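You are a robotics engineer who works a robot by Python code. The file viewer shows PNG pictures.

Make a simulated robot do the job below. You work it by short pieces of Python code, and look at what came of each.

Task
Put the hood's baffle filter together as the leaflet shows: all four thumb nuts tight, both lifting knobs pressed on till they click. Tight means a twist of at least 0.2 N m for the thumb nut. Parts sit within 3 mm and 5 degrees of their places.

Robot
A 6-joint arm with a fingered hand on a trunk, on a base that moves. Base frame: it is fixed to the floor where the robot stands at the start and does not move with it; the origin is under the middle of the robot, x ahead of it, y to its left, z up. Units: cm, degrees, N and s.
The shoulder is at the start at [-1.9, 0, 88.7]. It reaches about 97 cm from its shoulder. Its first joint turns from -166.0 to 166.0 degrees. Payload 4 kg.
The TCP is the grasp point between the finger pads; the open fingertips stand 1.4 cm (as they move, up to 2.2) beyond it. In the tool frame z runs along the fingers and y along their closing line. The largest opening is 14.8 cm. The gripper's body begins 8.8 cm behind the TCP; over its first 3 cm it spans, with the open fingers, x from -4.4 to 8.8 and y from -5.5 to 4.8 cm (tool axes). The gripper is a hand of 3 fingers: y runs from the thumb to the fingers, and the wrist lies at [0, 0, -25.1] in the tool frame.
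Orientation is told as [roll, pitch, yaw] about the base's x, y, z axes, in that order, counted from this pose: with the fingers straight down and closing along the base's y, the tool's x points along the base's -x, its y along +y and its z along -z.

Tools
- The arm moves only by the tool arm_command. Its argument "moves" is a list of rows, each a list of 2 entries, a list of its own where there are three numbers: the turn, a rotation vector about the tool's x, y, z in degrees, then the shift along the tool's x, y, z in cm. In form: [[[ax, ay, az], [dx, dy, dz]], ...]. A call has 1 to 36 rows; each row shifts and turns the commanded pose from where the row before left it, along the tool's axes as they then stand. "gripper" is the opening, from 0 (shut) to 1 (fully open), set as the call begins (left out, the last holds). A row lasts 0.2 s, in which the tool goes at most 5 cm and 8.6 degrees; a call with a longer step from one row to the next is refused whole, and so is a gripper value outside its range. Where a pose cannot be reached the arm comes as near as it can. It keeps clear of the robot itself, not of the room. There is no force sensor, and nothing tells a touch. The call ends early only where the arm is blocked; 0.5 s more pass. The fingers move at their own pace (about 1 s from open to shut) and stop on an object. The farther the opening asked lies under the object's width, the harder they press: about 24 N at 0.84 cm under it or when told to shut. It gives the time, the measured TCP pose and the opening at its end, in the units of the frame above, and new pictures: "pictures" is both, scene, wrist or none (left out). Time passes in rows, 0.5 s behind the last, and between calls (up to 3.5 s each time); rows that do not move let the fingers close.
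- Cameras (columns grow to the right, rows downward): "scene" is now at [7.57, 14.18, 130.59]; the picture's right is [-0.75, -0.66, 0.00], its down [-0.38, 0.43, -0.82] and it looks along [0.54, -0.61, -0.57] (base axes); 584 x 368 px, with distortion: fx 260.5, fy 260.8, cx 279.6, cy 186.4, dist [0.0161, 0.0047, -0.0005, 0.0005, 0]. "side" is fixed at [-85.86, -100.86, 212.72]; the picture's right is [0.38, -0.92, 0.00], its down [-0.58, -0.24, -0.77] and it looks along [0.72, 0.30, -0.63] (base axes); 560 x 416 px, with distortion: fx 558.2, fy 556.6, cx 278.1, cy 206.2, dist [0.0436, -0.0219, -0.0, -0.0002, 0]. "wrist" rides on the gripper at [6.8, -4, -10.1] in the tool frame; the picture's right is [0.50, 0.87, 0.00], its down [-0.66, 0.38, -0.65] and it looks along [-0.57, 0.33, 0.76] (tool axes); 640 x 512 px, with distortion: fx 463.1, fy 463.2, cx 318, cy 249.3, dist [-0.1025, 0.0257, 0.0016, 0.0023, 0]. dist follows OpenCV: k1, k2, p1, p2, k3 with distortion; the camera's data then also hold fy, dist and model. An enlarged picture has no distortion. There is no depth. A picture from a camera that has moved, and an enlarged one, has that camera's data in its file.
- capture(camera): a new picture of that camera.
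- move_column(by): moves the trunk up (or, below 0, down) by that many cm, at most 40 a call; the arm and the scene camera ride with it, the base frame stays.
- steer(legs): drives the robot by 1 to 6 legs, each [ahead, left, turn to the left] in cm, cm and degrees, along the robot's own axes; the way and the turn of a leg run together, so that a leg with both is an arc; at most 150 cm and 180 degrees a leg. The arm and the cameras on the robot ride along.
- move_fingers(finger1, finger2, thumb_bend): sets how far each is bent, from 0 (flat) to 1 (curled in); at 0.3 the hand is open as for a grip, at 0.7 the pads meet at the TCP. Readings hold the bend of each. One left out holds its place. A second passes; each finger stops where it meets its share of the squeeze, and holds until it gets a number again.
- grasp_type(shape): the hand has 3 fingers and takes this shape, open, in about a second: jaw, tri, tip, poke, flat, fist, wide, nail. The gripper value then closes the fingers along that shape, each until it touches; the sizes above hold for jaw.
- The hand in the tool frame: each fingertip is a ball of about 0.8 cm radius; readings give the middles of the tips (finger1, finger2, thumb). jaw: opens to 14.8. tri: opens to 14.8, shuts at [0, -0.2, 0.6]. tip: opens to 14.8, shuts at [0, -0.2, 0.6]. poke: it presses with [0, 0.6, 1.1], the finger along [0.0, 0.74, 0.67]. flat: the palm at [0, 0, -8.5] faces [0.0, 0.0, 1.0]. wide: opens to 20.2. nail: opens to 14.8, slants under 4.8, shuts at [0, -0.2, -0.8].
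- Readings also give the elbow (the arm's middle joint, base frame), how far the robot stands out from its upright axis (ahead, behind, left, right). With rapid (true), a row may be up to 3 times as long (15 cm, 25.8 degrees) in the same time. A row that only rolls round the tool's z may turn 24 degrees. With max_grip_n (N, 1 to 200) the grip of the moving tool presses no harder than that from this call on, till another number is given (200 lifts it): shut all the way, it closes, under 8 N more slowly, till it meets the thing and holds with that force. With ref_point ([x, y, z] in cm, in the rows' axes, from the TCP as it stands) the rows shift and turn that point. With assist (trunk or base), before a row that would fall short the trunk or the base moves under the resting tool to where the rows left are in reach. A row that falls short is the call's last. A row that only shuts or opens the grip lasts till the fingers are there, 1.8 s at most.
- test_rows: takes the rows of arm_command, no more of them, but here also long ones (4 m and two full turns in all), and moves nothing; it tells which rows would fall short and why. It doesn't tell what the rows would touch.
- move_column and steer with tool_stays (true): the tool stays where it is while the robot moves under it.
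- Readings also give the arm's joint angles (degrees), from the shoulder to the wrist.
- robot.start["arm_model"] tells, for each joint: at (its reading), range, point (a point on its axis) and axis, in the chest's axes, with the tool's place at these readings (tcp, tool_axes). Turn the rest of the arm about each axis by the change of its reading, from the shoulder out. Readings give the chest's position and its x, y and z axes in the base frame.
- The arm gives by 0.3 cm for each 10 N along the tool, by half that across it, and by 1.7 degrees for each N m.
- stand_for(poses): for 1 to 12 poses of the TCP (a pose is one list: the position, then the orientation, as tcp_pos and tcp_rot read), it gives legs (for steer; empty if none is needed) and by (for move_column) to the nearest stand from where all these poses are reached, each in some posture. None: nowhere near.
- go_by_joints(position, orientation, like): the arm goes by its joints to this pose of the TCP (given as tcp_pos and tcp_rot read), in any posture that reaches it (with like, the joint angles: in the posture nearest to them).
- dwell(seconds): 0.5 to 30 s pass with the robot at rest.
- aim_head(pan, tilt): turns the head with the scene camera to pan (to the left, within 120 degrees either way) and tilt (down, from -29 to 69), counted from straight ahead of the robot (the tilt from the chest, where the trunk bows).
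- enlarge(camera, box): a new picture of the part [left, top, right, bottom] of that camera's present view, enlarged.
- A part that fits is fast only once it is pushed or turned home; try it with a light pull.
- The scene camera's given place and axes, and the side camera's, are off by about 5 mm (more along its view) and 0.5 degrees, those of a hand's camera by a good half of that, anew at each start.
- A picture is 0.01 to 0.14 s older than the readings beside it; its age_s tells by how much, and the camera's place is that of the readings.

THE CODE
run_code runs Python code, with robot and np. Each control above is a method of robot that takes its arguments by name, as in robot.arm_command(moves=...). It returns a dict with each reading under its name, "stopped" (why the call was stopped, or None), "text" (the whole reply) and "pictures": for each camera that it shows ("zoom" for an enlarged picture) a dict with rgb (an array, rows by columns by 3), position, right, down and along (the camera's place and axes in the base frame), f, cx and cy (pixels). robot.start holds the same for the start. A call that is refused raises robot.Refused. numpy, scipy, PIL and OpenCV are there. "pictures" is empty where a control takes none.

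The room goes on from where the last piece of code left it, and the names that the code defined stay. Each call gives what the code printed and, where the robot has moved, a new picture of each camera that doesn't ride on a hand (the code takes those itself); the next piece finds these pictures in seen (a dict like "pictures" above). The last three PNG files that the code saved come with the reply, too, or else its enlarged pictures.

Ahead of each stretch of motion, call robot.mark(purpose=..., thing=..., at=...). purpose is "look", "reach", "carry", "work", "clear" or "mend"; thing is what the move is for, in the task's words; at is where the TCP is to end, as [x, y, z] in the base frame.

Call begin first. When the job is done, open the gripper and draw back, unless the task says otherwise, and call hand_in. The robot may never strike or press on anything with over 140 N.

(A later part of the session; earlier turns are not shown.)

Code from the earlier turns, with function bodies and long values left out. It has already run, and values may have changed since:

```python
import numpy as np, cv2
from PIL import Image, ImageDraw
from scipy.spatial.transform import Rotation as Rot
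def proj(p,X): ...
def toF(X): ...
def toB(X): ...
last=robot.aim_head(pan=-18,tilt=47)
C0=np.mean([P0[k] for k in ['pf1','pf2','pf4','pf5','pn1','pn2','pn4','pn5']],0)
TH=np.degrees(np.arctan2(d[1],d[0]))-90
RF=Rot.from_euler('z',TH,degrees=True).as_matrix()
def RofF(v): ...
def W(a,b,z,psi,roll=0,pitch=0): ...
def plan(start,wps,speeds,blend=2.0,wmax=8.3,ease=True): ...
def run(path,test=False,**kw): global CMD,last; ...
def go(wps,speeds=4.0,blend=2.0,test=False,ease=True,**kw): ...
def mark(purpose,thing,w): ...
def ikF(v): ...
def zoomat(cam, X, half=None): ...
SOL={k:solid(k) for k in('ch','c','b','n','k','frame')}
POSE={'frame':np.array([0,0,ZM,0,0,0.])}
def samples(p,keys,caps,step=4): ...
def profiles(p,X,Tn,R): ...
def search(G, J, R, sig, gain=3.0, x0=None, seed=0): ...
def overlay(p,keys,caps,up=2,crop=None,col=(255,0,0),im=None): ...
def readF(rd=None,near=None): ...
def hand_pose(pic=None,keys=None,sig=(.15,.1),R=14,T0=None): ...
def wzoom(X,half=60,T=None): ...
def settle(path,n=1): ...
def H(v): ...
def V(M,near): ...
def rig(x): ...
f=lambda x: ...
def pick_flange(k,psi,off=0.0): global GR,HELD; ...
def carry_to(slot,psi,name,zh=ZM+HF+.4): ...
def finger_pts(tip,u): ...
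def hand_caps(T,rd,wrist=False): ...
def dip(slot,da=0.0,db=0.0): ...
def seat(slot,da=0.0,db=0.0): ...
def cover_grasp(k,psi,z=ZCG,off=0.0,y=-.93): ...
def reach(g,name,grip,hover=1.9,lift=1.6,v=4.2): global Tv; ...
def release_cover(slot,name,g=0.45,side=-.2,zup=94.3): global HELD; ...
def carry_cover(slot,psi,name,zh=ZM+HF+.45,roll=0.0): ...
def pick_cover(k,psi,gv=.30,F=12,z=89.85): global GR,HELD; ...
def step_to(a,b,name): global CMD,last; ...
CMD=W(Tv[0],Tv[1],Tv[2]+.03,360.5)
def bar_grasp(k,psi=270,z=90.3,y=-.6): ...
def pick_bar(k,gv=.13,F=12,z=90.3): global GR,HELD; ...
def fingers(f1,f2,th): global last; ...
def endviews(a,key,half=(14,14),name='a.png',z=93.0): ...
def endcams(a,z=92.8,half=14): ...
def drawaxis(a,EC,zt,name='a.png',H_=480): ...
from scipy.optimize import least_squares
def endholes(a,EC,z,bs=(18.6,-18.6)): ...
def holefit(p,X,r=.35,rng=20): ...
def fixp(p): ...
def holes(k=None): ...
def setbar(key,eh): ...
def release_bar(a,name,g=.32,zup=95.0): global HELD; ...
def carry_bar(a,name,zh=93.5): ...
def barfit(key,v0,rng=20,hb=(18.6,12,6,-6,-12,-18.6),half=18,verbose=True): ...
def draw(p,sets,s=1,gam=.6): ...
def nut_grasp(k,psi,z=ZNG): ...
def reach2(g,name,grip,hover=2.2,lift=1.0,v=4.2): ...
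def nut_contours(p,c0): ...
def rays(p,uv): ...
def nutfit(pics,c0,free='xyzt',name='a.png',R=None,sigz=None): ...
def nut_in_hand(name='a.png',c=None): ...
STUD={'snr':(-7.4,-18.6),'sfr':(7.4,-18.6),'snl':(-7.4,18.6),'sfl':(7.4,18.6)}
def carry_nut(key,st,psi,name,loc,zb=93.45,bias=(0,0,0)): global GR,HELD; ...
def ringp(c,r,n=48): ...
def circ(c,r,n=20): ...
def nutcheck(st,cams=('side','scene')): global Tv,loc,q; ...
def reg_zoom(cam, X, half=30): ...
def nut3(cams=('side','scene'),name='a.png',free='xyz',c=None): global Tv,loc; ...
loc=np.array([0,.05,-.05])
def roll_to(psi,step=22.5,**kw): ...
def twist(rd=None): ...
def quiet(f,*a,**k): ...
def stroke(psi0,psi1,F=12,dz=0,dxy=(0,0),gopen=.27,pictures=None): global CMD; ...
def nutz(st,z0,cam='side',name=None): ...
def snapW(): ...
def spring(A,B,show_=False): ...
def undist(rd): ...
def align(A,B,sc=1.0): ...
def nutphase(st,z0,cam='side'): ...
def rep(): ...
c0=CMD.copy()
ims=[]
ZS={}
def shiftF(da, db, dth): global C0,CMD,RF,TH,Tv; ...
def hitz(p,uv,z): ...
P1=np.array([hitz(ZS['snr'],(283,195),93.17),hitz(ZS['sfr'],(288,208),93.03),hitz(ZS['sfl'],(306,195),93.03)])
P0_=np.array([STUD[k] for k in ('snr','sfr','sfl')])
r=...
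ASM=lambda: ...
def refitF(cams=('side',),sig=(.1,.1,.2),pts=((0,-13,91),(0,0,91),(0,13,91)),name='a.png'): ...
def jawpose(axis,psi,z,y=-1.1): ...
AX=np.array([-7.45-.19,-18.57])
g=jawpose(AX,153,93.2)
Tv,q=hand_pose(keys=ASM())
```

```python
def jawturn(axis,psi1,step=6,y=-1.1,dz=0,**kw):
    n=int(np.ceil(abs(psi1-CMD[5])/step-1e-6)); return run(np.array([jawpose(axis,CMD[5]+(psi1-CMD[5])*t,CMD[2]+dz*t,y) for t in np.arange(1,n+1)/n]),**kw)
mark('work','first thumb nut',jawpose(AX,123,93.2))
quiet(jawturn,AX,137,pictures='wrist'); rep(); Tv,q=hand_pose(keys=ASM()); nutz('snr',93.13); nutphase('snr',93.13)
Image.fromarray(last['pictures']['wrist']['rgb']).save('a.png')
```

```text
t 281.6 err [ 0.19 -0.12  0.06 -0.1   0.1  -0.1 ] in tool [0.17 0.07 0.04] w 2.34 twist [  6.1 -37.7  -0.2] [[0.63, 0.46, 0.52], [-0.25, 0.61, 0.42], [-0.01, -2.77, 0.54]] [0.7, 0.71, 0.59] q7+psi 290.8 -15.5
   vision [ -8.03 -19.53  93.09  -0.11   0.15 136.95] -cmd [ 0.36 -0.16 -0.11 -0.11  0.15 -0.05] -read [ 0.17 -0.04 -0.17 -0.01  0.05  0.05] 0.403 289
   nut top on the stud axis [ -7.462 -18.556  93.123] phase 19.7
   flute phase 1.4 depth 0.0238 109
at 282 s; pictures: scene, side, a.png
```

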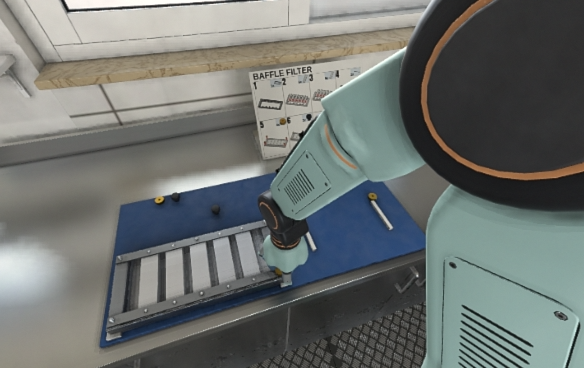

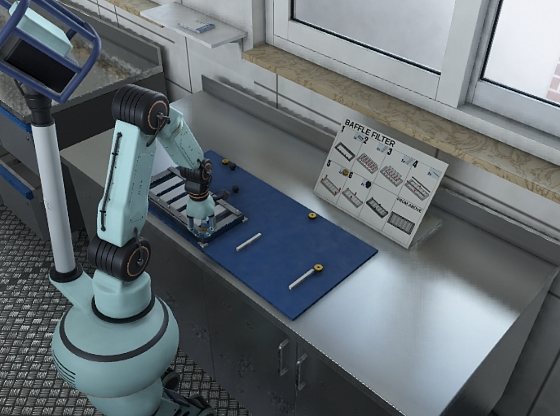

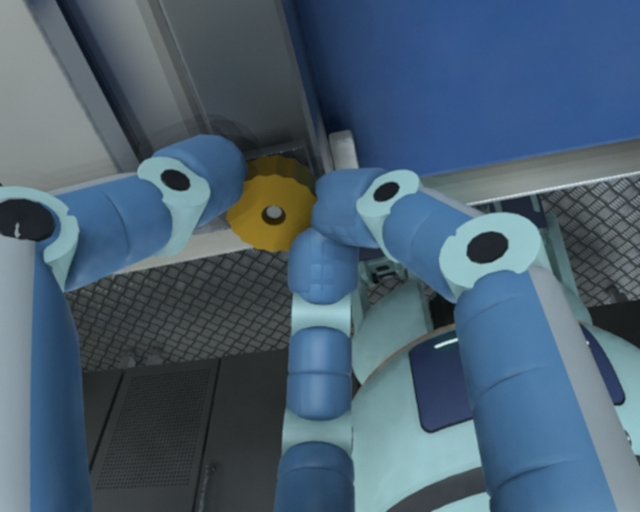

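```python
def jawpose(axis,psi,z,y=-1.1,x=0):
    v=W(axis[0],axis[1],z,psi); v[:3]-=RofF(v)@[x,y,0]; return v
run(np.array([jawpose(AX,137-14*t,93.2,-1.1,.35*t) for t in (.25,.5,.75,1)]),pictures='wrist'); rep(); Tv,q=hand_pose(keys=ASM()); nutz('snr',93.13); nutphase('snr',93.13)
d=RofF(Tv).T@(np.array([-7.46,-18.56,93.13])-Tv[:3]); print('nut in tool',d.round(2))
A_=snapW(); UA=undist(last)
Image.fromarray(last['pictures']['wrist']['rgb']).save('a.png')
```

```text
t 282.9 read [ -8.38 -19.21  93.23  -0.2    0.2  122.9 ] err [ 0.38 -0.33  0.03 -0.2   0.2  -0.1 ] w 2.33 stop None q7 168.8
   tips [[1.01, 0.34, 0.63], [-0.06, 0.51, 0.27], [-0.01, -2.77, 0.54]] bend [0.69, 0.72, 0.58]
t 282.9 err [ 0.38 -0.33  0.03 -0.2   0.2  -0.1 ] in tool [ 0.46 -0.01  0.07] w 2.33 twist [-11.4 -53.3  -0.2] [[1.01, 0.34, 0.63], [-0.06, 0.51, 0.27], [-0.01, -2.77, 0.54]] [0.69, 0.72, 0.58] q7+psi 291.8 -16.2
   vision [ -8.36 -19.3   93.05  -0.25   0.25 122.83] -cmd [ 0.4  -0.43 -0.15 -0.25  0.25 -0.17] -read [ 0.02 -0.09 -0.18 -0.05  0.05 -0.07] 0.398 317
   nut top on the stud axis [ -7.467 -18.553  93.123] phase 3.0
   flute phase 0.7 depth 0.0205 67
nut in tool [-0.14 -1.16 -0.07]
at 283 s; pictures: scene, side, a.png
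```

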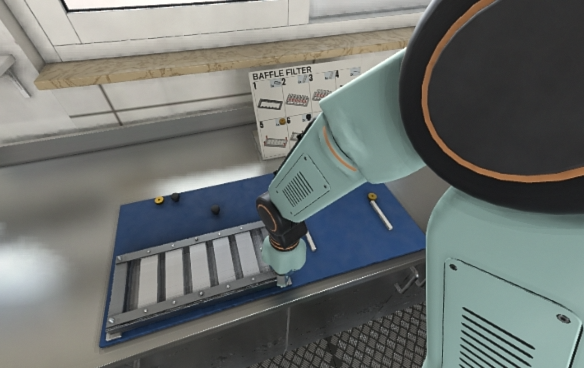

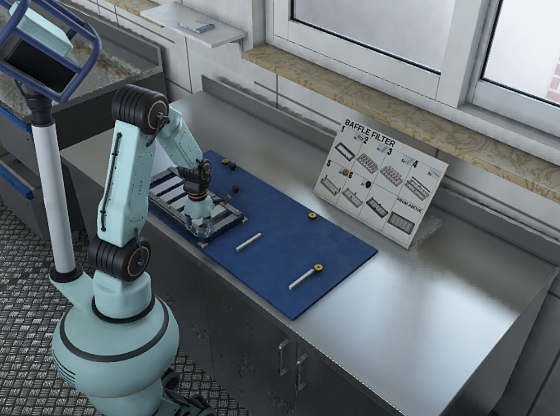

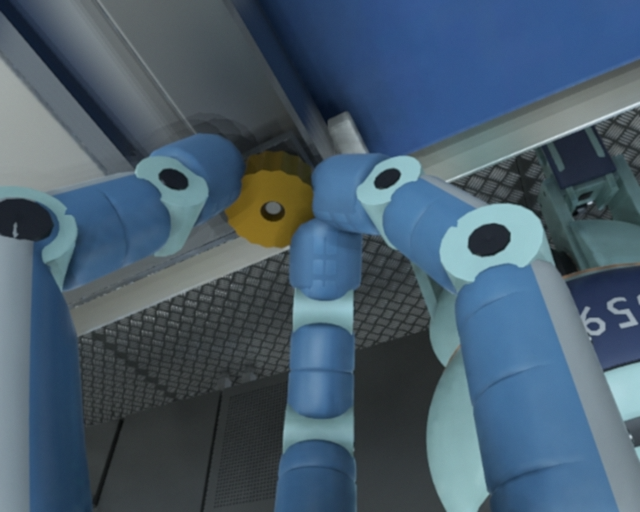

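```python
mark('clear','first thumb nut',CMD+[0,0,3,0,0,0])
run([CMD],gripper=.42,pictures='wrist'); rep(); B_=snapW(); UB=undist(last)
Tv,q=hand_pose(keys=ASM()); spring(A_,B_); print(align(UA,UB)); nutz('snr',93.13); nutphase('snr',93.13)
print(UA['rd']['joint angles'],UB['rd']['joint angles'])
Image.fromarray(np.hstack([UA['m']['rgb'],UB['m']['rgb']])).save('a.png')
```

```text
t 284.3 read [ -8.66 -18.84  93.39  -0.1    0.1  122.8 ] err [ 0.1   0.04  0.19 -0.1   0.1  -0.2 ] w 6.37 stop None q7 168.9
   tips [[3.31, 1.97, 0.57], [-3.38, 2.0, 0.56], [0.08, -3.92, 0.65]] bend [0.53, 0.53, 0.53]
t 284.3 err [ 0.1   0.04  0.19 -0.1   0.1  -0.2 ] in tool [-0.    0.03 -0.09] w 6.37 twist [ 0.8 -0.6  1.2] [[3.31, 1.97, 0.57], [-3.38, 2.0, 0.56], [0.08, -3.92, 0.65]] [0.53, 0.53, 0.53] q7+psi 291.9 -16.5
   vision [ -8.49 -18.96  93.13  -0.2    0.12 122.75] -cmd [ 0.26 -0.09 -0.07 -0.2   0.12 -0.25] -read [ 0.16 -0.12 -0.26 -0.1   0.02 -0.05] 0.379 427
   hand sprang by [-0.132  0.369  0.023  0.041 -0.164 -0.282] near 5917 far 4804 rms 8.8 of 13.09 | readings [-0.28  0.37  0.16  0.1  -0.1  -0.1 ] -> twist N m 0.17
(array([-0.11968153,  0.37044851,  0.02799998,  0.07814435, -0.15928449, -0.28782901]), np.int64(14900), np.int64(14140), np.float64(0.3835986211576787))
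   nut top on the stud axis [ -7.474 -18.548  93.138] phase 20.9
   flute phase 1.5 depth 0.0234 137
[-16.2, 10.9, 0.0, 135.1, -4.9, 26.9, 168.8] [-16.5, 10.8, 0.0, 135.0, -4.5, 27.1, 168.9]
at 284 s; pictures: scene, side, a.png
```

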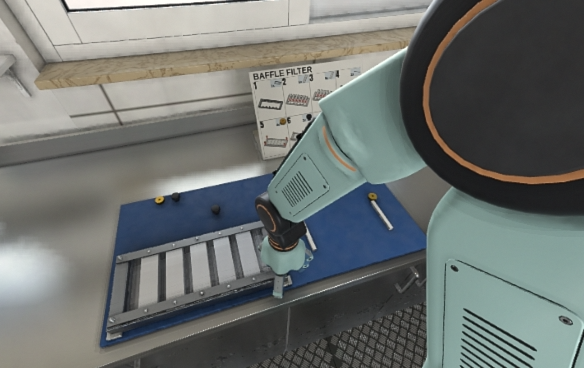

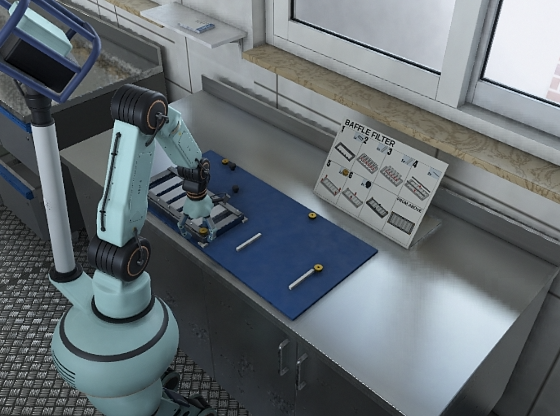

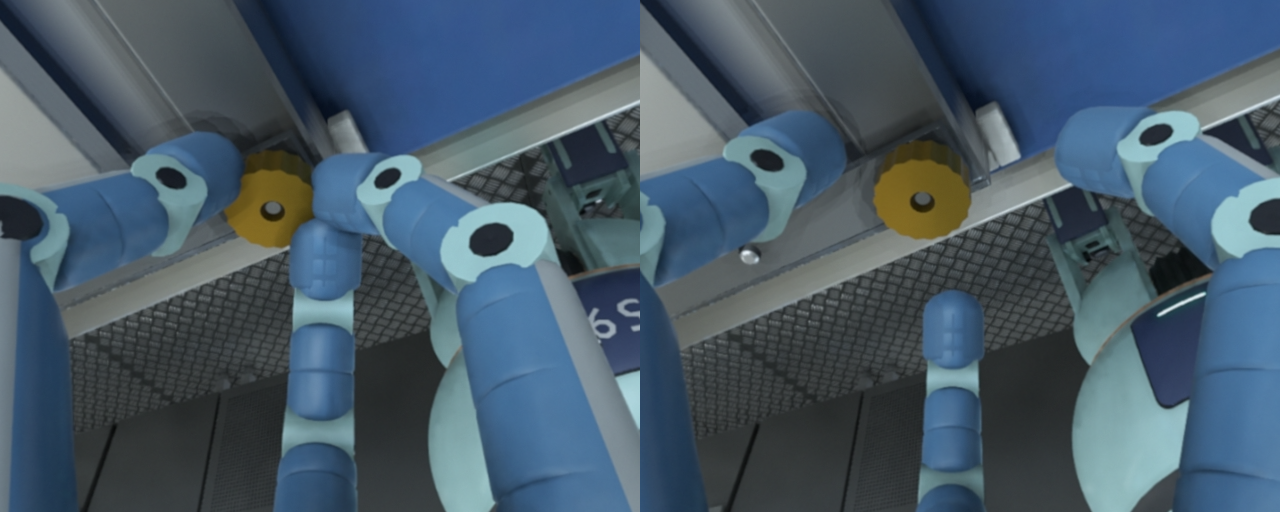

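```python
HN=1.4
SOL['n']=([([-1.1,-1.1,0],[1.1,1.1,1.4])],[(A+[0,0,.02],B+[0,0,.02]) for A,B in SOL['n'][1]])+tuple(SOL['n'][2:])
POSE['n4']=np.array([-7.4,-18.6,91.72,0,0,0.])
for k in ('n1','n2','n3'):
    c=POSE[k][:3]+[0,0,1.38]; ps=zoomat('side',c,9); xs=quiet(nutfit,[ps],c,name=None,free='xy'); o=toF(ps['position']); d=xs[:3]-o; X=o+d*(89.76-o[2])/d[2]
    print(k,POSE[k][:2].round(2),'side on z 89.76',X.round(2)); POSE[k][:2]=X[:2]
print('base in F',toF([*last['robot x, y, heading'][:2],0]).round(1),last['robot x, y, heading'])
g=nut_grasp('n3',306); print(ikF(g), ikF(W(7.4,-18.6,94,445)), ikF(W(7.4,-18.6,94,115)))
p=zoomat('side',POSE['n3'][:3],16); Image.fromarray(draw(p,[(ringp(POSE['n3'][:3]+[0,0,1.38],1.3),(255,0,0))]+[(ringp(POSE['n3'][:3]+[r*np.cos(np.radians(t)),r*np.sin(np.radians(t)),.8],.8,20),(0,255,0)) for t in (96,216,336) for r in (1.9,3.2)],s=1.5)).save('a.png')
```

```text
n1 [26.83 10.43] side on z 89.76 [26.71 10.32 89.76]
n2 [ 26.26 -35.72] side on z 89.76 [ 26.2  -35.79  89.76]
n3 [  8.84 -53.87] side on z 89.76 [  8.82 -53.95  89.76]
base in F [-39.1 -28.9   0. ] [-3.73, -23.89, -20.6]
(array([ 28.1,  38.4,   0. ,  90.4,   4.9,  44.9, -66.2]), np.float64(0.0)) (array([ -10.9,   26.1,    0. ,  104.4,   -2.1,   42.3, -161.5]), np.float64(0.0)) (array([-10.9,  26.1,   0. , 104.4,  -2.1,  42.3, 168.5]), np.float64(0.0))
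at 284 s; pictures: a.png
```

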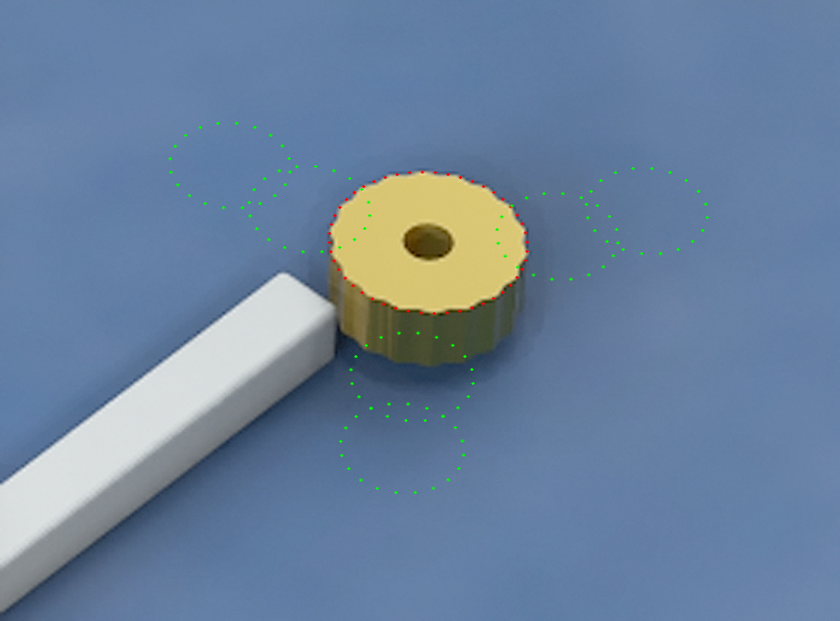

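```python
def reach3(g,name,grip,hover=2.2,lift=3.0,v=4.2,ztop=95.6):
    mark('reach',name,g)
    up=CMD+[0,0,lift,0,0,0]; top=g.copy(); top[2]=max(g[2]+hover+3.0,ztop)
    kw={} if grip is None else dict(gripper=grip)
    run(settle(plan(CMD,[up,top,g+[0,0,hover,0,0,0]],[1.6,v,1.3],blend=[1.0,2,0])),pictures='wrist',**kw)
def nut_under(k):
    global Tv
    Tv=readF(); c=POSE[k][:3]+[0,0,1.55]; p=wzoom(c,110); x=nutfit([p],c,name='a.png')
    zt=89.78+(Tv[2]-x[2]); e=Tv[:2]-x[:2]; print('   hand true z',round(zt,2),'cmd',CMD[2].round(2),'offset from the nut',e.round(2)); return e,zt
g=nut_grasp('n3',306); g[:2]-=[.15,0]
reach3(g,'second thumb nut',None); e,zt=nut_under('n3')
```

```text
t 290.1 read [  8.57 -54.14  92.2   -0.1    0.2  306.3 ] err [-0.1  -0.19  0.18 -0.1   0.2   0.3 ] w 6.34 stop None q7 -66.1
   tips [[3.31, 1.97, 0.57], [-3.38, 2.0, 0.56], [0.08, -3.92, 0.65]] bend [0.53, 0.53, 0.53]
   nut top [  8.665 -53.899  90.057] tilt [0.3 0.3] phase 5.0 mad 0.0018
   hand true z 91.92 cmd 92.02 offset from the nut [-0.09 -0.25]
at 290 s; pictures: scene, side, a.png
```

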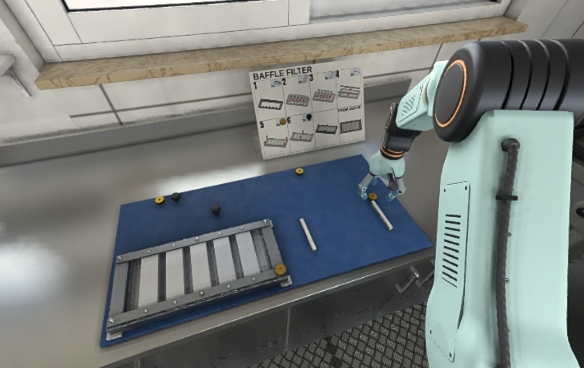

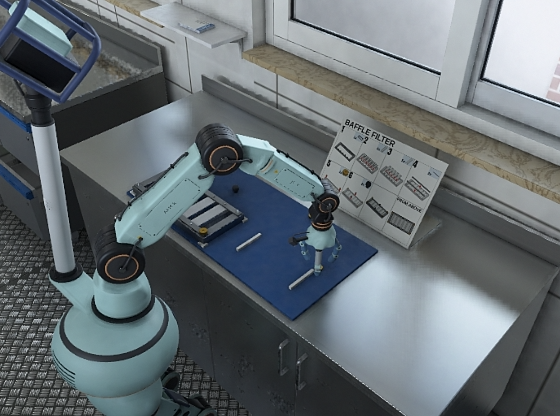

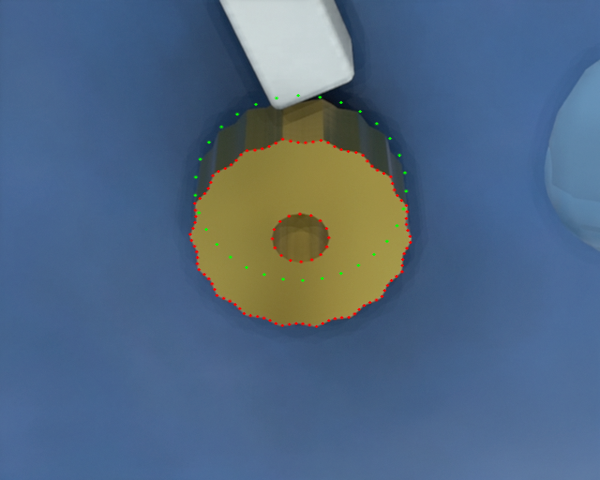

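```python
def pick_nut(e,zt,zg=89.82,F=12):
    global loc
    tgt=CMD-np.r_[e,0,0,0,0]; tgt[2]=CMD[2]-(zt-zg)
    go([tgt+[0,0,1.2,0,0,0],tgt],[.8,.6],blend=0,ease=False)
    run([tgt]*2,gripper=0.05,max_grip_n=F,pictures='wrist')
    x,loc,n=nut_in_hand()
pick_nut(e*.9,zt)
```

```text
t 291.3 read [  8.73 -53.68  90.24  -0.1    0.2  306.2 ] err [-0.02  0.05  0.32 -0.1   0.2   0.2 ] w 6.34 stop None q7 -65.9
   tips [[3.31, 1.97, 0.57], [-3.38, 2.0, 0.56], [0.08, -3.92, 0.65]] bend [0.53, 0.53, 0.53]
t 292.8 read [  8.71 -53.7   90.21  -0.1    0.2  306.2 ] err [-0.05  0.03  0.29 -0.1   0.2   0.2 ] w 2.32 stop None q7 -65.9
   tips [[1.58, 0.85, 0.44], [-1.6, 0.91, 0.48], [0.02, -1.67, 0.52]] bend [0.65, 0.65, 0.64]
   nut top [  8.735 -53.711  90.137] tilt [1.  0.3] phase 7.3 mad 0.0024
   in tool [-0.02  0.02  0.07] axis [-0.7 -0.5]
at 293 s; pictures: scene, side, a.png
```

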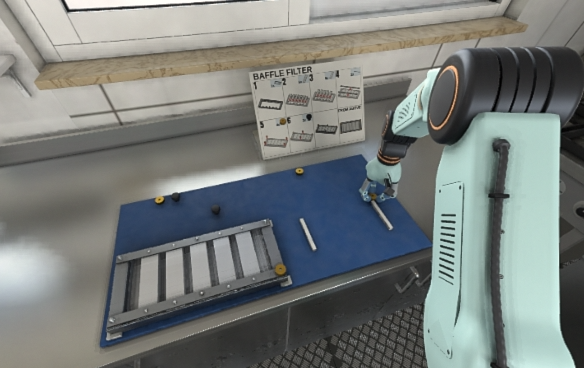

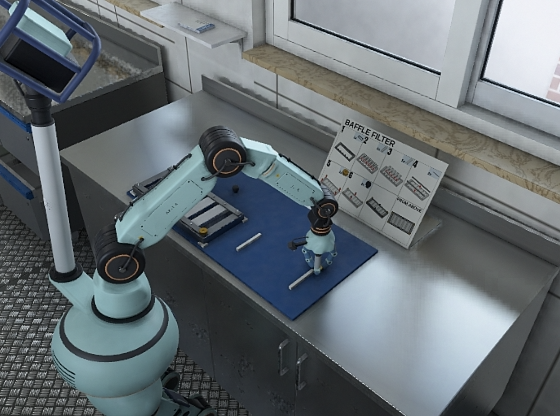

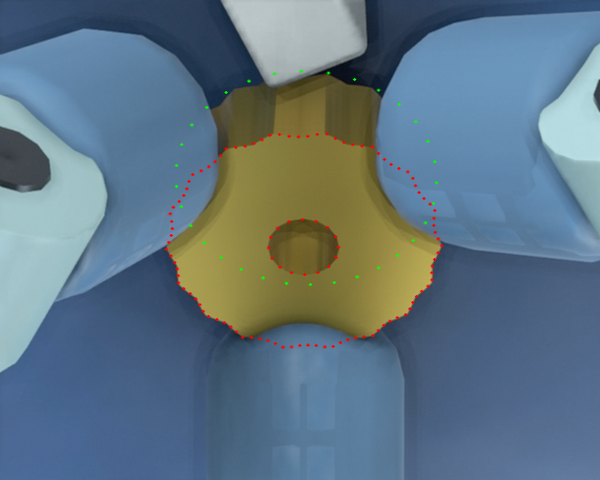

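```python
carry_nut('n3','sfr',449,'second thumb nut',loc,zb=93.45,bias=(.15,0,-.1))
x=nut3()
```

```text
t 298.0 read [  7.45 -18.58  95.12  -0.3   -0.2  448.9 ] err [ 0.18  0.05  0.1  -0.3  -0.2  -0.1 ] w 2.26 stop None q7 -165.0
   tips [[1.55, 0.89, 0.43], [-1.6, 0.91, 0.48], [0.02, -1.67, 0.52]] bend [0.65, 0.64, 0.64]
   vision [  7.39 -18.62  94.88  -0.28  -0.33 448.81] -cmd [ 0.12 -0.   -0.15 -0.28 -0.33 -0.19] -read [-0.06 -0.05 -0.24  0.02 -0.13 -0.09] 0.462 1796
    side shift px [-0.   0.3] px/cm 34.5 0.459 726
    scene shift px [-1.7 -1.5] px/cm 44.0 0.424 468
   nut top [  7.318 -18.502  94.67 ] tilt [ 0. -0.] phase 9.0 mad 0.0088
   in tool [-0.12  0.07  0.21] bottom 93.27
at 298 s; pictures: scene, side, a.png
```

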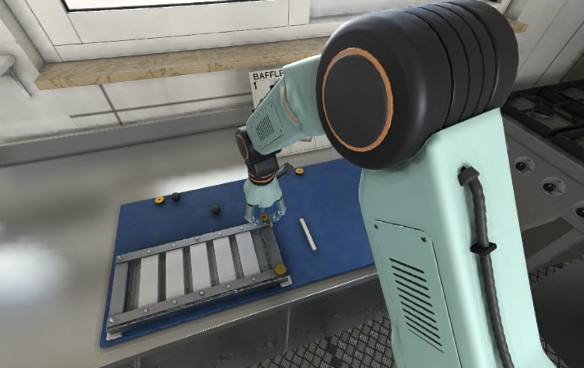

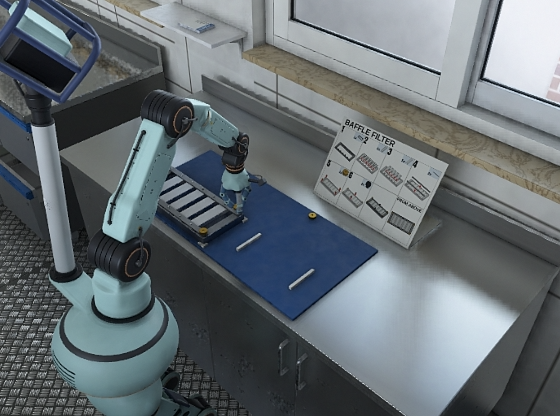

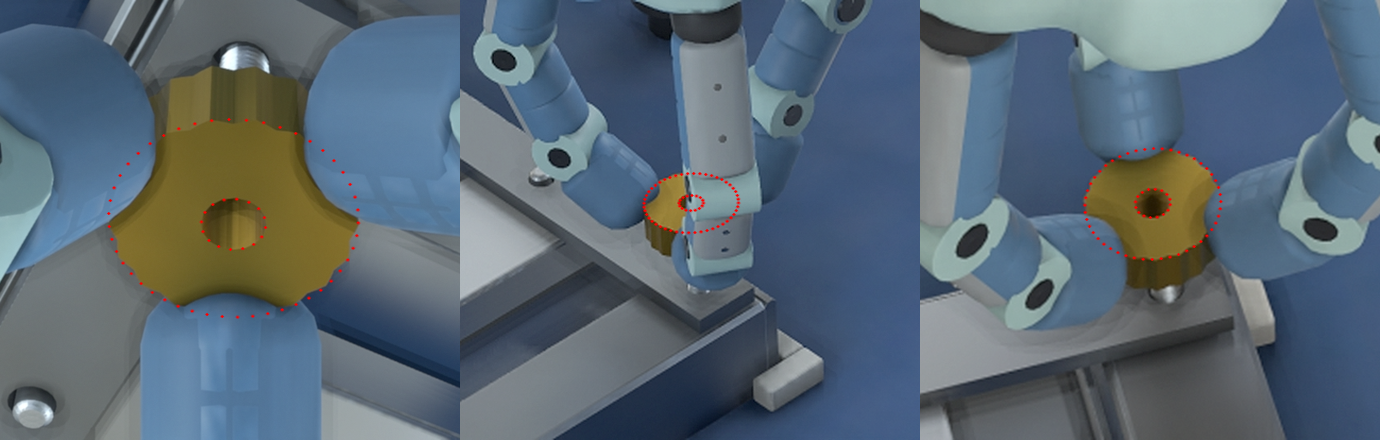

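```python
def footview(st,x,name='b.png',cams=('side','scene')):
    a,b=STUD[st]; c=np.array([a,b,92.2]); P=[wzoom(c,55,Tv)]+[reg_zoom(cam,c,20) for cam in cams]; ims=[]
    for k,p_ in enumerate(P):
        s=(1.0 if k==0 else 2.4); im=draw(p_,[(ringp([a,b,91.72],.35,24),(255,255,0)),(ringp([x[0],x[1],91.72],.35,24),(255,0,0))],s=s,gam=.8)
        u=(proj(p_,toB(c))[0]*s).astype(int); im=np.pad(im,((250,250),(250,250),(0,0))); ims.append(im[u[1]+30:u[1]+470,u[0]+20:u[0]+480])
    Image.fromarray(np.hstack(ims)).save(name)
footview('sfr',x)
```

```text
side shift px [ 1.9 -0.2] px/cm 40.5 0.444 661
    scene shift px [-2.3 -1.6] px/cm 51.8 0.403 477
at 298 s; pictures: b.png
```

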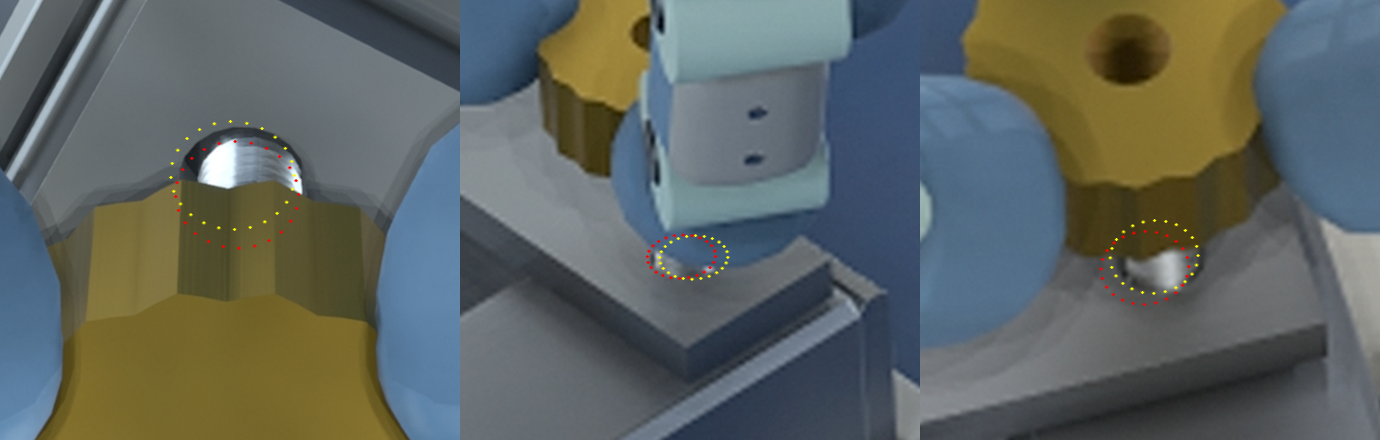

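```python
STUD['sfr']=(7.33,-18.58)
c0=CMD+[0,-.08,0,0,0,0]
run([c0,c0-[0,0,.3,0,0,0],c0-[0,0,.6,0,0,0]],pictures='wrist')
x=nut3()
```

```text
t 298.9 read [  7.36 -18.71  94.57  -0.2   -0.1  448.9 ] err [ 0.1  -0.    0.15 -0.2  -0.1  -0.1 ] w 2.26 stop None q7 -165.1
   tips [[1.55, 0.89, 0.43], [-1.6, 0.91, 0.48], [0.02, -1.67, 0.52]] bend [0.65, 0.64, 0.64]
   vision [  7.34 -18.72  94.34  -0.24  -0.32 448.72] -cmd [ 0.08 -0.02 -0.09 -0.24 -0.32 -0.28] -read [-0.02 -0.01 -0.23 -0.04 -0.22 -0.18] 0.462 1739
    side shift px [0.5 0.4] px/cm 33.8 0.467 708
    scene shift px [-1.1 -0.3] px/cm 43.7 0.419 480
   nut top [  7.278 -18.598  94.133] tilt [ 0. -0.] phase 8.9 mad 0.0079
   in tool [-0.12  0.07  0.2 ] bottom 92.73
at 299 s; pictures: scene, side, a.png
```

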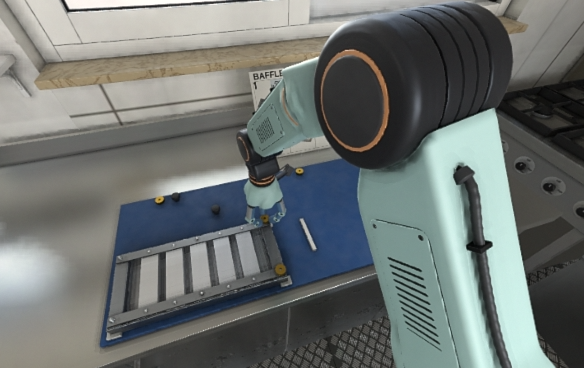

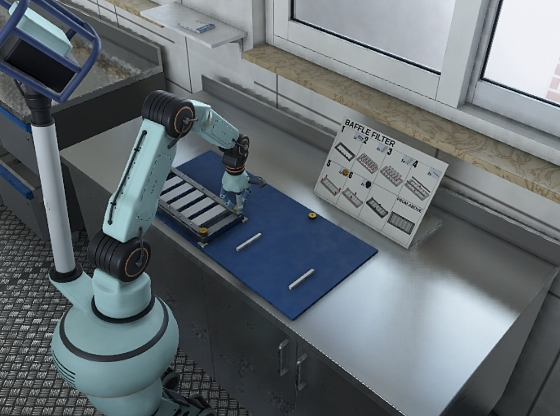

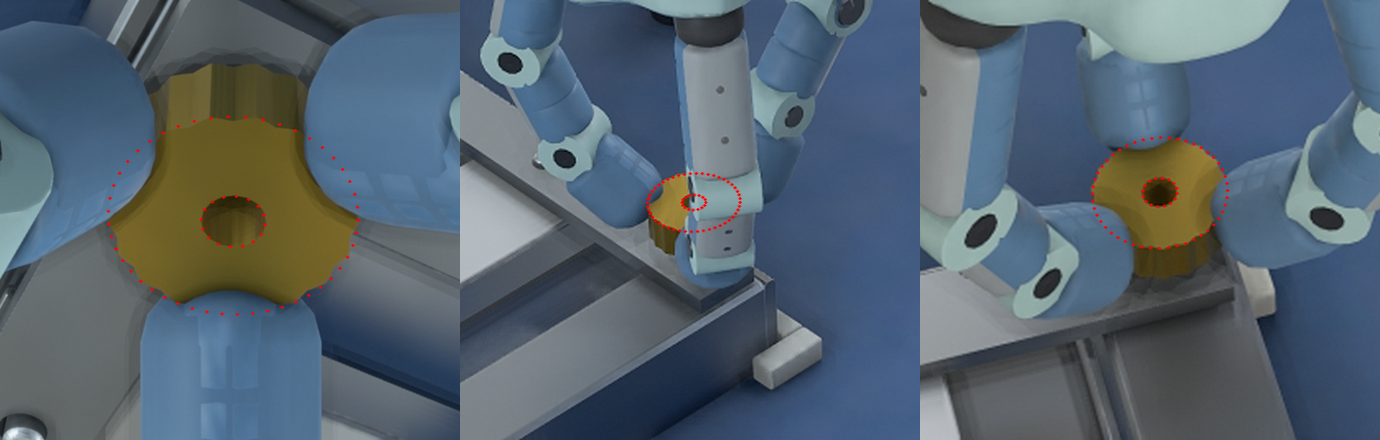

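```python
c0=CMD+[.03,0,0,0,0,0]
run([c0-[0,0,.4,0,0,0],c0-[0,0,.8,0,0,0]],pictures='wrist'); x=nut3(name=None or 'b.png')
mark('work','second thumb nut',CMD)
roll_to(118,pictures='wrist'); print(twist()); z=nutz('sfr',93.45,name='a.png'); Tv,q=hand_pose(keys=ASM())
```

```text
t 299.8 read [  7.34 -18.6   94.03  -0.2    0.2  448.8 ] err [ 0.04  0.1   0.41 -0.2   0.2  -0.2 ] w 2.35 stop None q7 -164.5
   tips [[1.44, 0.86, 0.44], [-1.6, 0.91, 0.48], [0.02, -1.67, 0.52]] bend [0.65, 0.65, 0.64]
   vision [  7.35 -18.75  93.68  -0.25   0.04 448.72] -cmd [ 0.05 -0.04  0.05 -0.25  0.04 -0.28] -read [ 0.01 -0.15 -0.35 -0.05 -0.16 -0.08] 0.45 1727
    side shift px [0.3 0.8] px/cm 33.8 0.471 635
    scene shift px [-2.   0.3] px/cm 43.3 0.402 422
   nut top [  7.306 -18.649  93.61 ] tilt [ 0. -0.] phase 9.2 mad 0.0071
   in tool [-0.1   0.05  0.07] bottom 92.21
t 303.5 read [  7.41 -18.81  93.78   0.1    0.1  117.8 ] err [ 0.12 -0.1   0.16  0.1   0.1  -0.2 ] w 2.51 stop None q7 166.1
   tips [[1.37, 0.97, 0.45], [-1.78, 0.75, 0.43], [0.02, -1.69, 0.32]] bend [0.66, 0.65, 0.64]
[5.29960806 7.15195713 0.67802491]
   nut top on the stud axis [  7.346 -18.594  93.456] phase 18.1
   vision [  7.61 -18.8   93.66  -0.04   0.34 117.85] -cmd [ 0.32 -0.1   0.04 -0.04  0.34 -0.15] -read [ 0.2   0.01 -0.12 -0.14  0.24  0.06] 0.491 863
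at 303 s; pictures: scene, side, b.png, a.png
```

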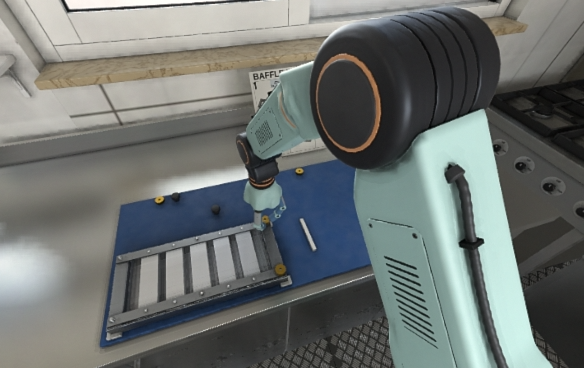

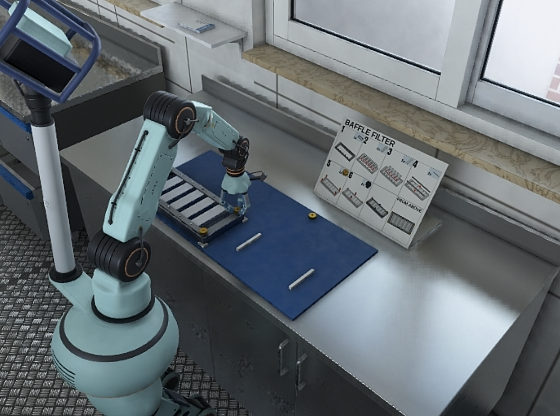

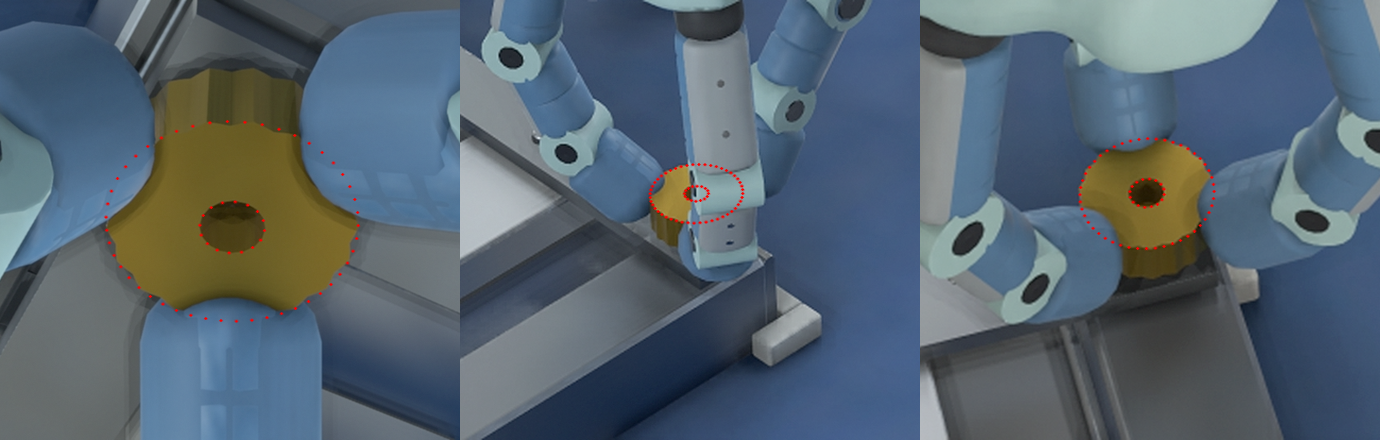

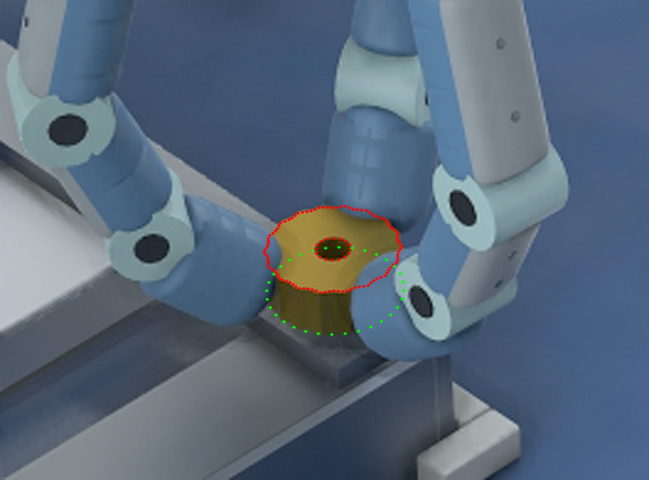

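```python
for dz,dxy in ((-.2,(-.08,.12)),(-.09,(0,0)),(-.05,(0,0))):
    stroke(449,118,F=10,dz=dz,dxy=dxy,pictures='wrist'); z1=nutz('sfr',z-.09,name='a.png')
    done=twist().mean()<-6 or z-z1<.06; z=z1
    if done: break
Tv,q=hand_pose(keys=ASM()); Image.fromarray(last['pictures']['wrist']['rgb']).save('b.png')
```

```text
t 311.8 err [ 0.08 -0.07 -0.04 -0.2  -0.3  -0.6 ] w 2.03 twist [ 1.4  0.9 -0.3] 0.7 tips z [0.58 0.67 0.52] q7 166.2
   nut top on the stud axis [  7.344 -18.592  93.369] phase 8.1
t 321.0 err [-0.02 -0.04 -0.01  0.4   0.   -0.1 ] w 2.12 twist [2.  0.1 0.9] 1.0 tips z [0.61 0.6  0.51] q7 166.2
   nut top on the stud axis [  7.346 -18.593  93.273] phase 0.8
t 330.0 err [ 0.15 -0.   -0.17 -0.3   0.   -0.4 ] w 1.83 twist [ 0.5 -0.1  2.9] 1.1 tips z [0.53 0.62 0.63] q7 166.4
   nut top on the stud axis [  7.347 -18.595  93.187] phase 10.8
   vision [  7.5  -18.75  93.09  -0.34   0.15 118.37] -cmd [ 0.28 -0.16 -0.19 -0.34  0.15  0.37] -read [ 0.13 -0.16 -0.02 -0.04  0.15  0.77] 0.492 835
at 330 s; pictures: scene, side, a.png, b.png
```

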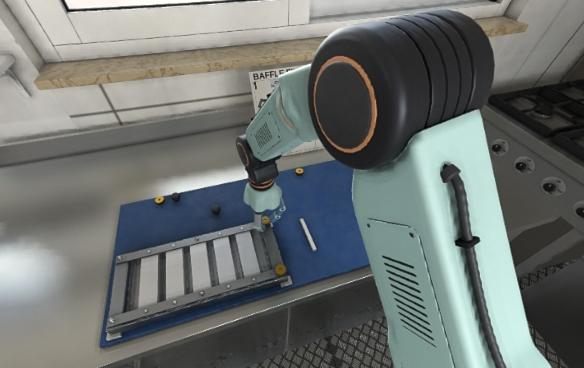

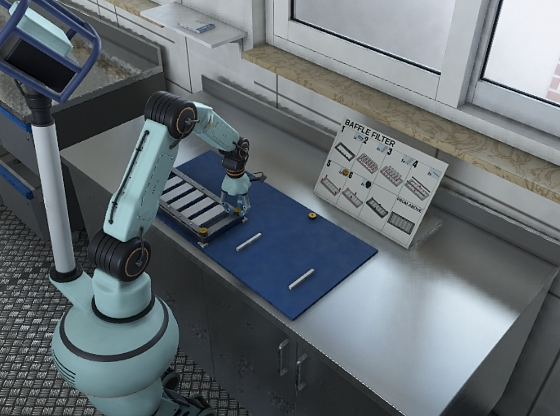

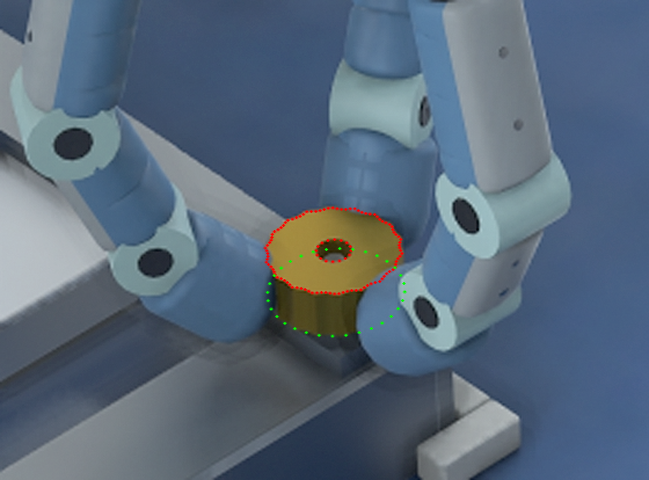

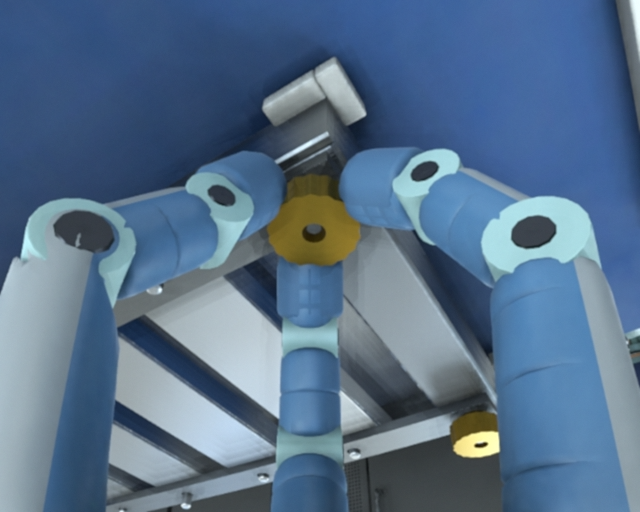

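```python
p=wzoom(np.array([-7.45,-18.56,92.3]),45); Image.fromarray(draw(p,[],s=1.2,gam=.6)).save('c.png')
stroke(308,118,F=8,dz=.03,pictures='wrist'); z1=nutz('sfr',93.14,name='a.png'); rep(); nutphase('sfr',93.14)
Image.fromarray(last['pictures']['wrist']['rgb']).save('b.png')
```

```text
t 336.5 err [ 0.07 -0.1   0.08 -0.1  -0.4   0.1 ] w 2.01 twist [-8.3 -7.6 -2.2] -6.0 tips z [0.63 0.6  0.57] q7 165.6
   nut top on the stud axis [  7.347 -18.594  93.146] phase 5.5
t 336.5 err [ 0.07 -0.1   0.08 -0.1  -0.4   0.1 ] in tool [0.11 0.11 0.02] w 2.01 twist [-8.3 -7.6 -2.2] [[1.73, 0.69, 0.63], [-1.48, 1.14, 0.6], [-0.07, -1.83, 0.57]] [0.65, 0.65, 0.65] q7+psi 283.6 -11.1
   flute phase 4.7 depth 0.0255 95
at 337 s; pictures: scene, side, c.png, a.png, b.png
```

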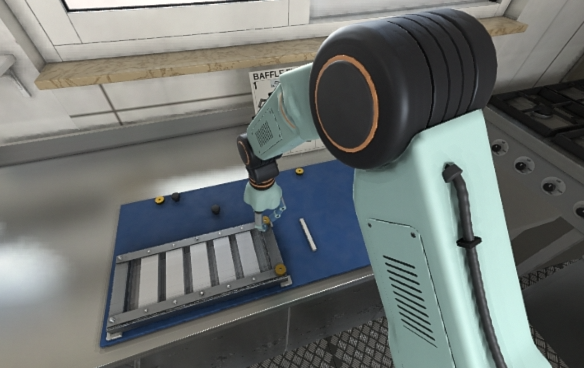

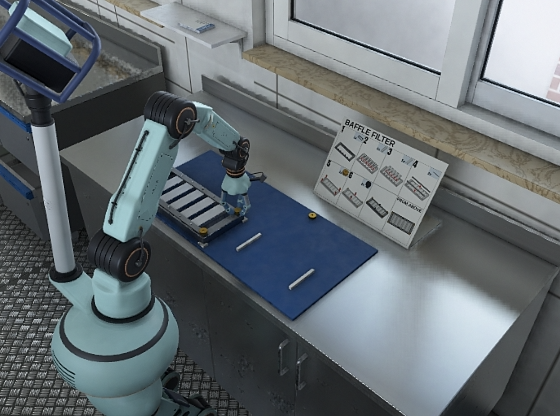

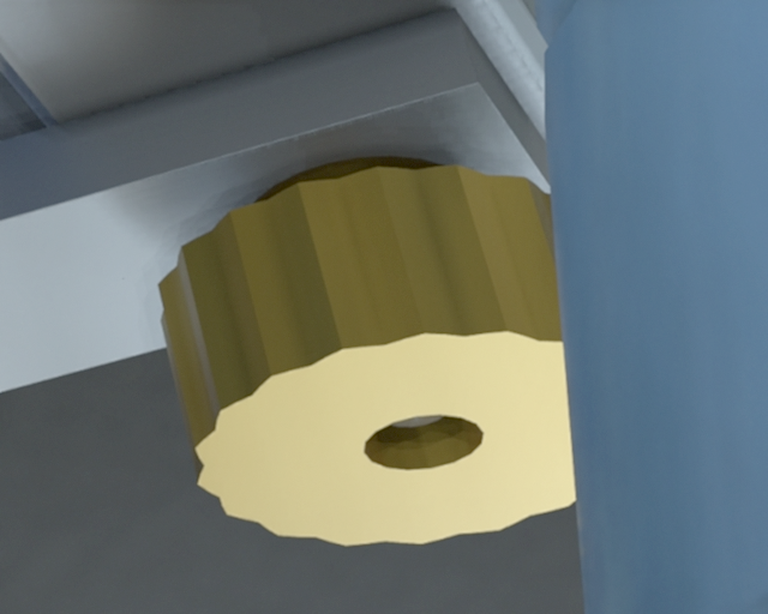

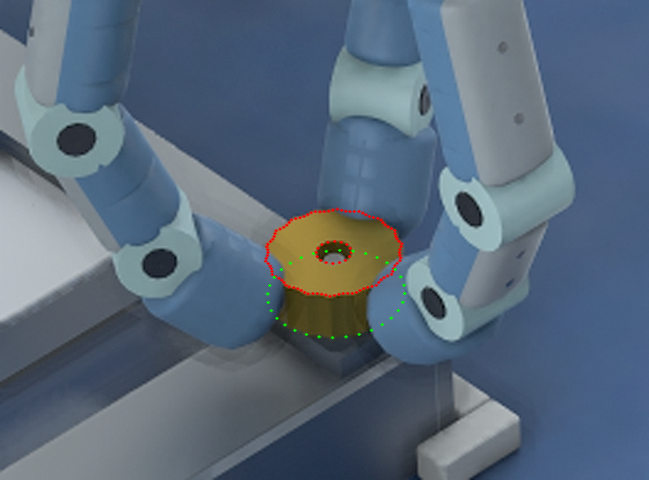

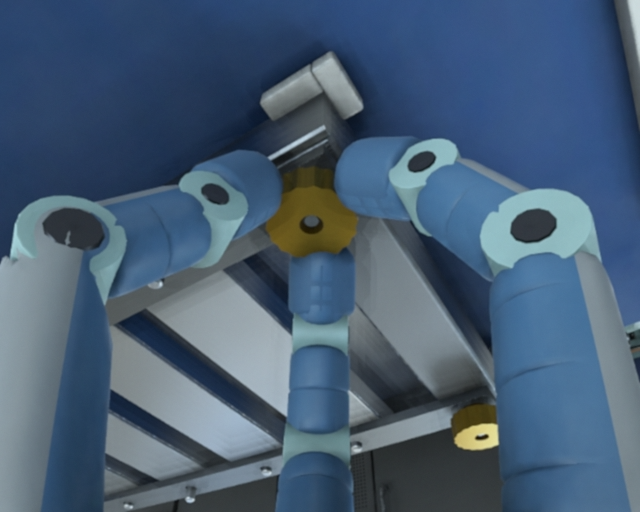

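```python
def jaw_regrip(AX,psi0,z,F=20):
    c=CMD.copy(); n=max(3,int(np.ceil(abs(psi0-c[5])/8.4))); t=np.arange(1,n+1)/n
    rows=[c]+[jawpose(AX,c[5]+(psi0-c[5])*s,c[2]+(z-c[2])*s,-1.1*s) for s in t]
    quiet(run,np.array(rows),gripper=.42)
    quiet(run,[CMD],gripper=0.0,max_grip_n=F,pictures='wrist'); rep()
def jaw_twist(AX,deg,x1,x0=0,step=5.5):
    c=CMD.copy(); n=int(np.ceil(deg/step)); t=np.arange(1,n+1)/n
    quiet(run,np.array([jawpose(AX,c[5]-deg*s,c[2],-1.1,x0+(x1-x0)*s) for s in t]),pictures='wrist'); rep()
def nut_tool(st):
    global Tv
    Tv,q=quiet(hand_pose,keys=ASM()); d=RofF(Tv).T@(np.r_[STUD[st],93.13]-Tv[:3]); print('   nut in tool',d.round(2),'vision-cmd',(Tv-CMD).round(2)); return d
AX=CMD[:2].copy(); print(AX)
jaw_regrip(AX,150,CMD[2]); nut_tool('sfr'); nutphase('sfr',93.14)
jaw_twist(AX,16,.1); nut_tool('sfr'); nutphase('sfr',93.14); nutz('sfr',93.14)
Image.fromarray(last['pictures']['wrist']['rgb']).save('a.png')
```

```text
[  7.21642914 -18.58393706]
t 341.1 err [-0.01 -0.06  0.18  0.   -0.1  -0.3 ] in tool [-0.06  0.16 -0.08] w 2.32 twist [14.6 -5.8 -1.2] [[0.67, 0.66, 0.44], [-0.68, 0.49, 0.57], [-0.06, -2.78, 0.56]] [0.7, 0.7, 0.59] q7+psi 283.2 -10.2
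   nut in tool [-0.06 -1.19  0.13] vision-cmd [ 0.11 -0.1  -0.05  0.1   0.06 -0.23]
   flute phase 2.5 depth 0.0191 105
t 342.2 err [-0.04 -0.01  0.01  0.3  -0.   -0.1 ] in tool [-0.07  0.16  0.09] w 2.45 twist [ 12.6 -39.1  -0.8] [[0.62, 0.57, 0.35], [-0.26, 0.68, 0.3], [-0.04, -2.78, 0.52]] [0.71, 0.72, 0.58] q7+psi 283.7 -10.7
   nut in tool [ 0.08 -1.17  0.06] vision-cmd [ 0.08 -0.06 -0.12  0.1   0.16  0.11]
   flute phase 16.1 depth 0.0173 91
   nut top on the stud axis [  7.351 -18.597  93.15 ] phase 16.7
at 342 s; pictures: scene, side, a.png
```

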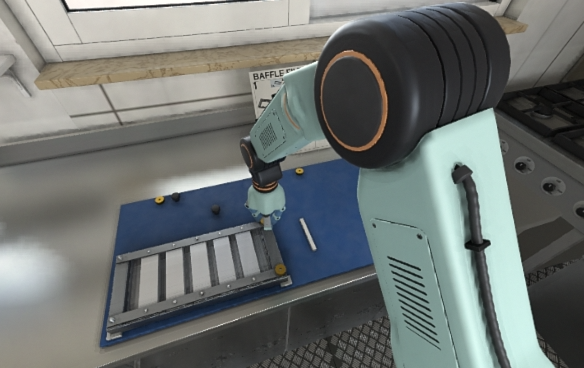

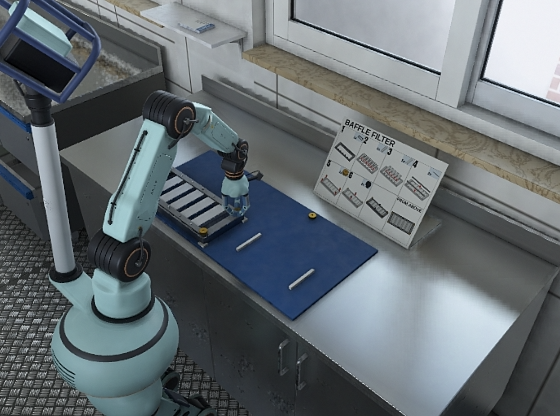

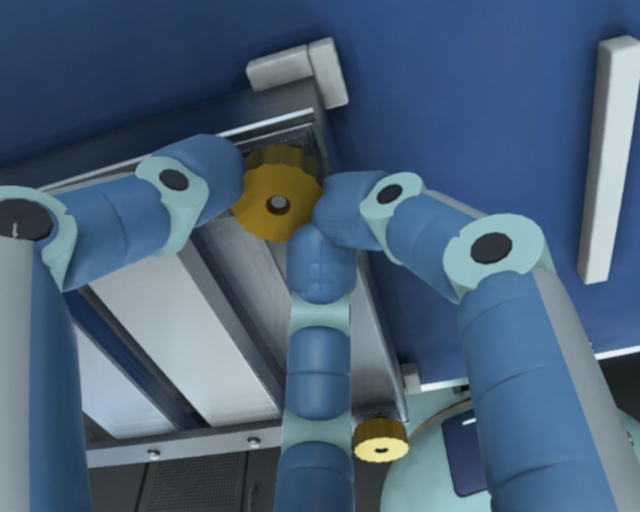

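```python
jaw_twist(AX,16,.38,.1); nut_tool('sfr'); nutphase('sfr',93.14); nutz('sfr',93.14)
UA=undist(last)
Image.fromarray(last['pictures']['wrist']['rgb']).save('a.png')
```

```text
t 343.2 err [ 0.03 -0.24  0.04 -0.2  -0.1   0.4 ] in tool [0.21 0.21 0.06] w 2.42 twist [ 12.6 -43.9  -0.8] [[0.62, 0.57, 0.35], [-0.13, 0.45, 0.29], [-0.04, -2.78, 0.52]] [0.71, 0.72, 0.58] q7+psi 283.5 -11.1
   nut in tool [ 0.1  -1.24  0.09] vision-cmd [ 0.13 -0.33 -0.1  -0.32 -0.13  0.99]
   flute phase 5.9 depth 0.0211 53
   nut top on the stud axis [  7.35  -18.597  93.153] phase 4.8
at 343 s; pictures: scene, side, a.png
```

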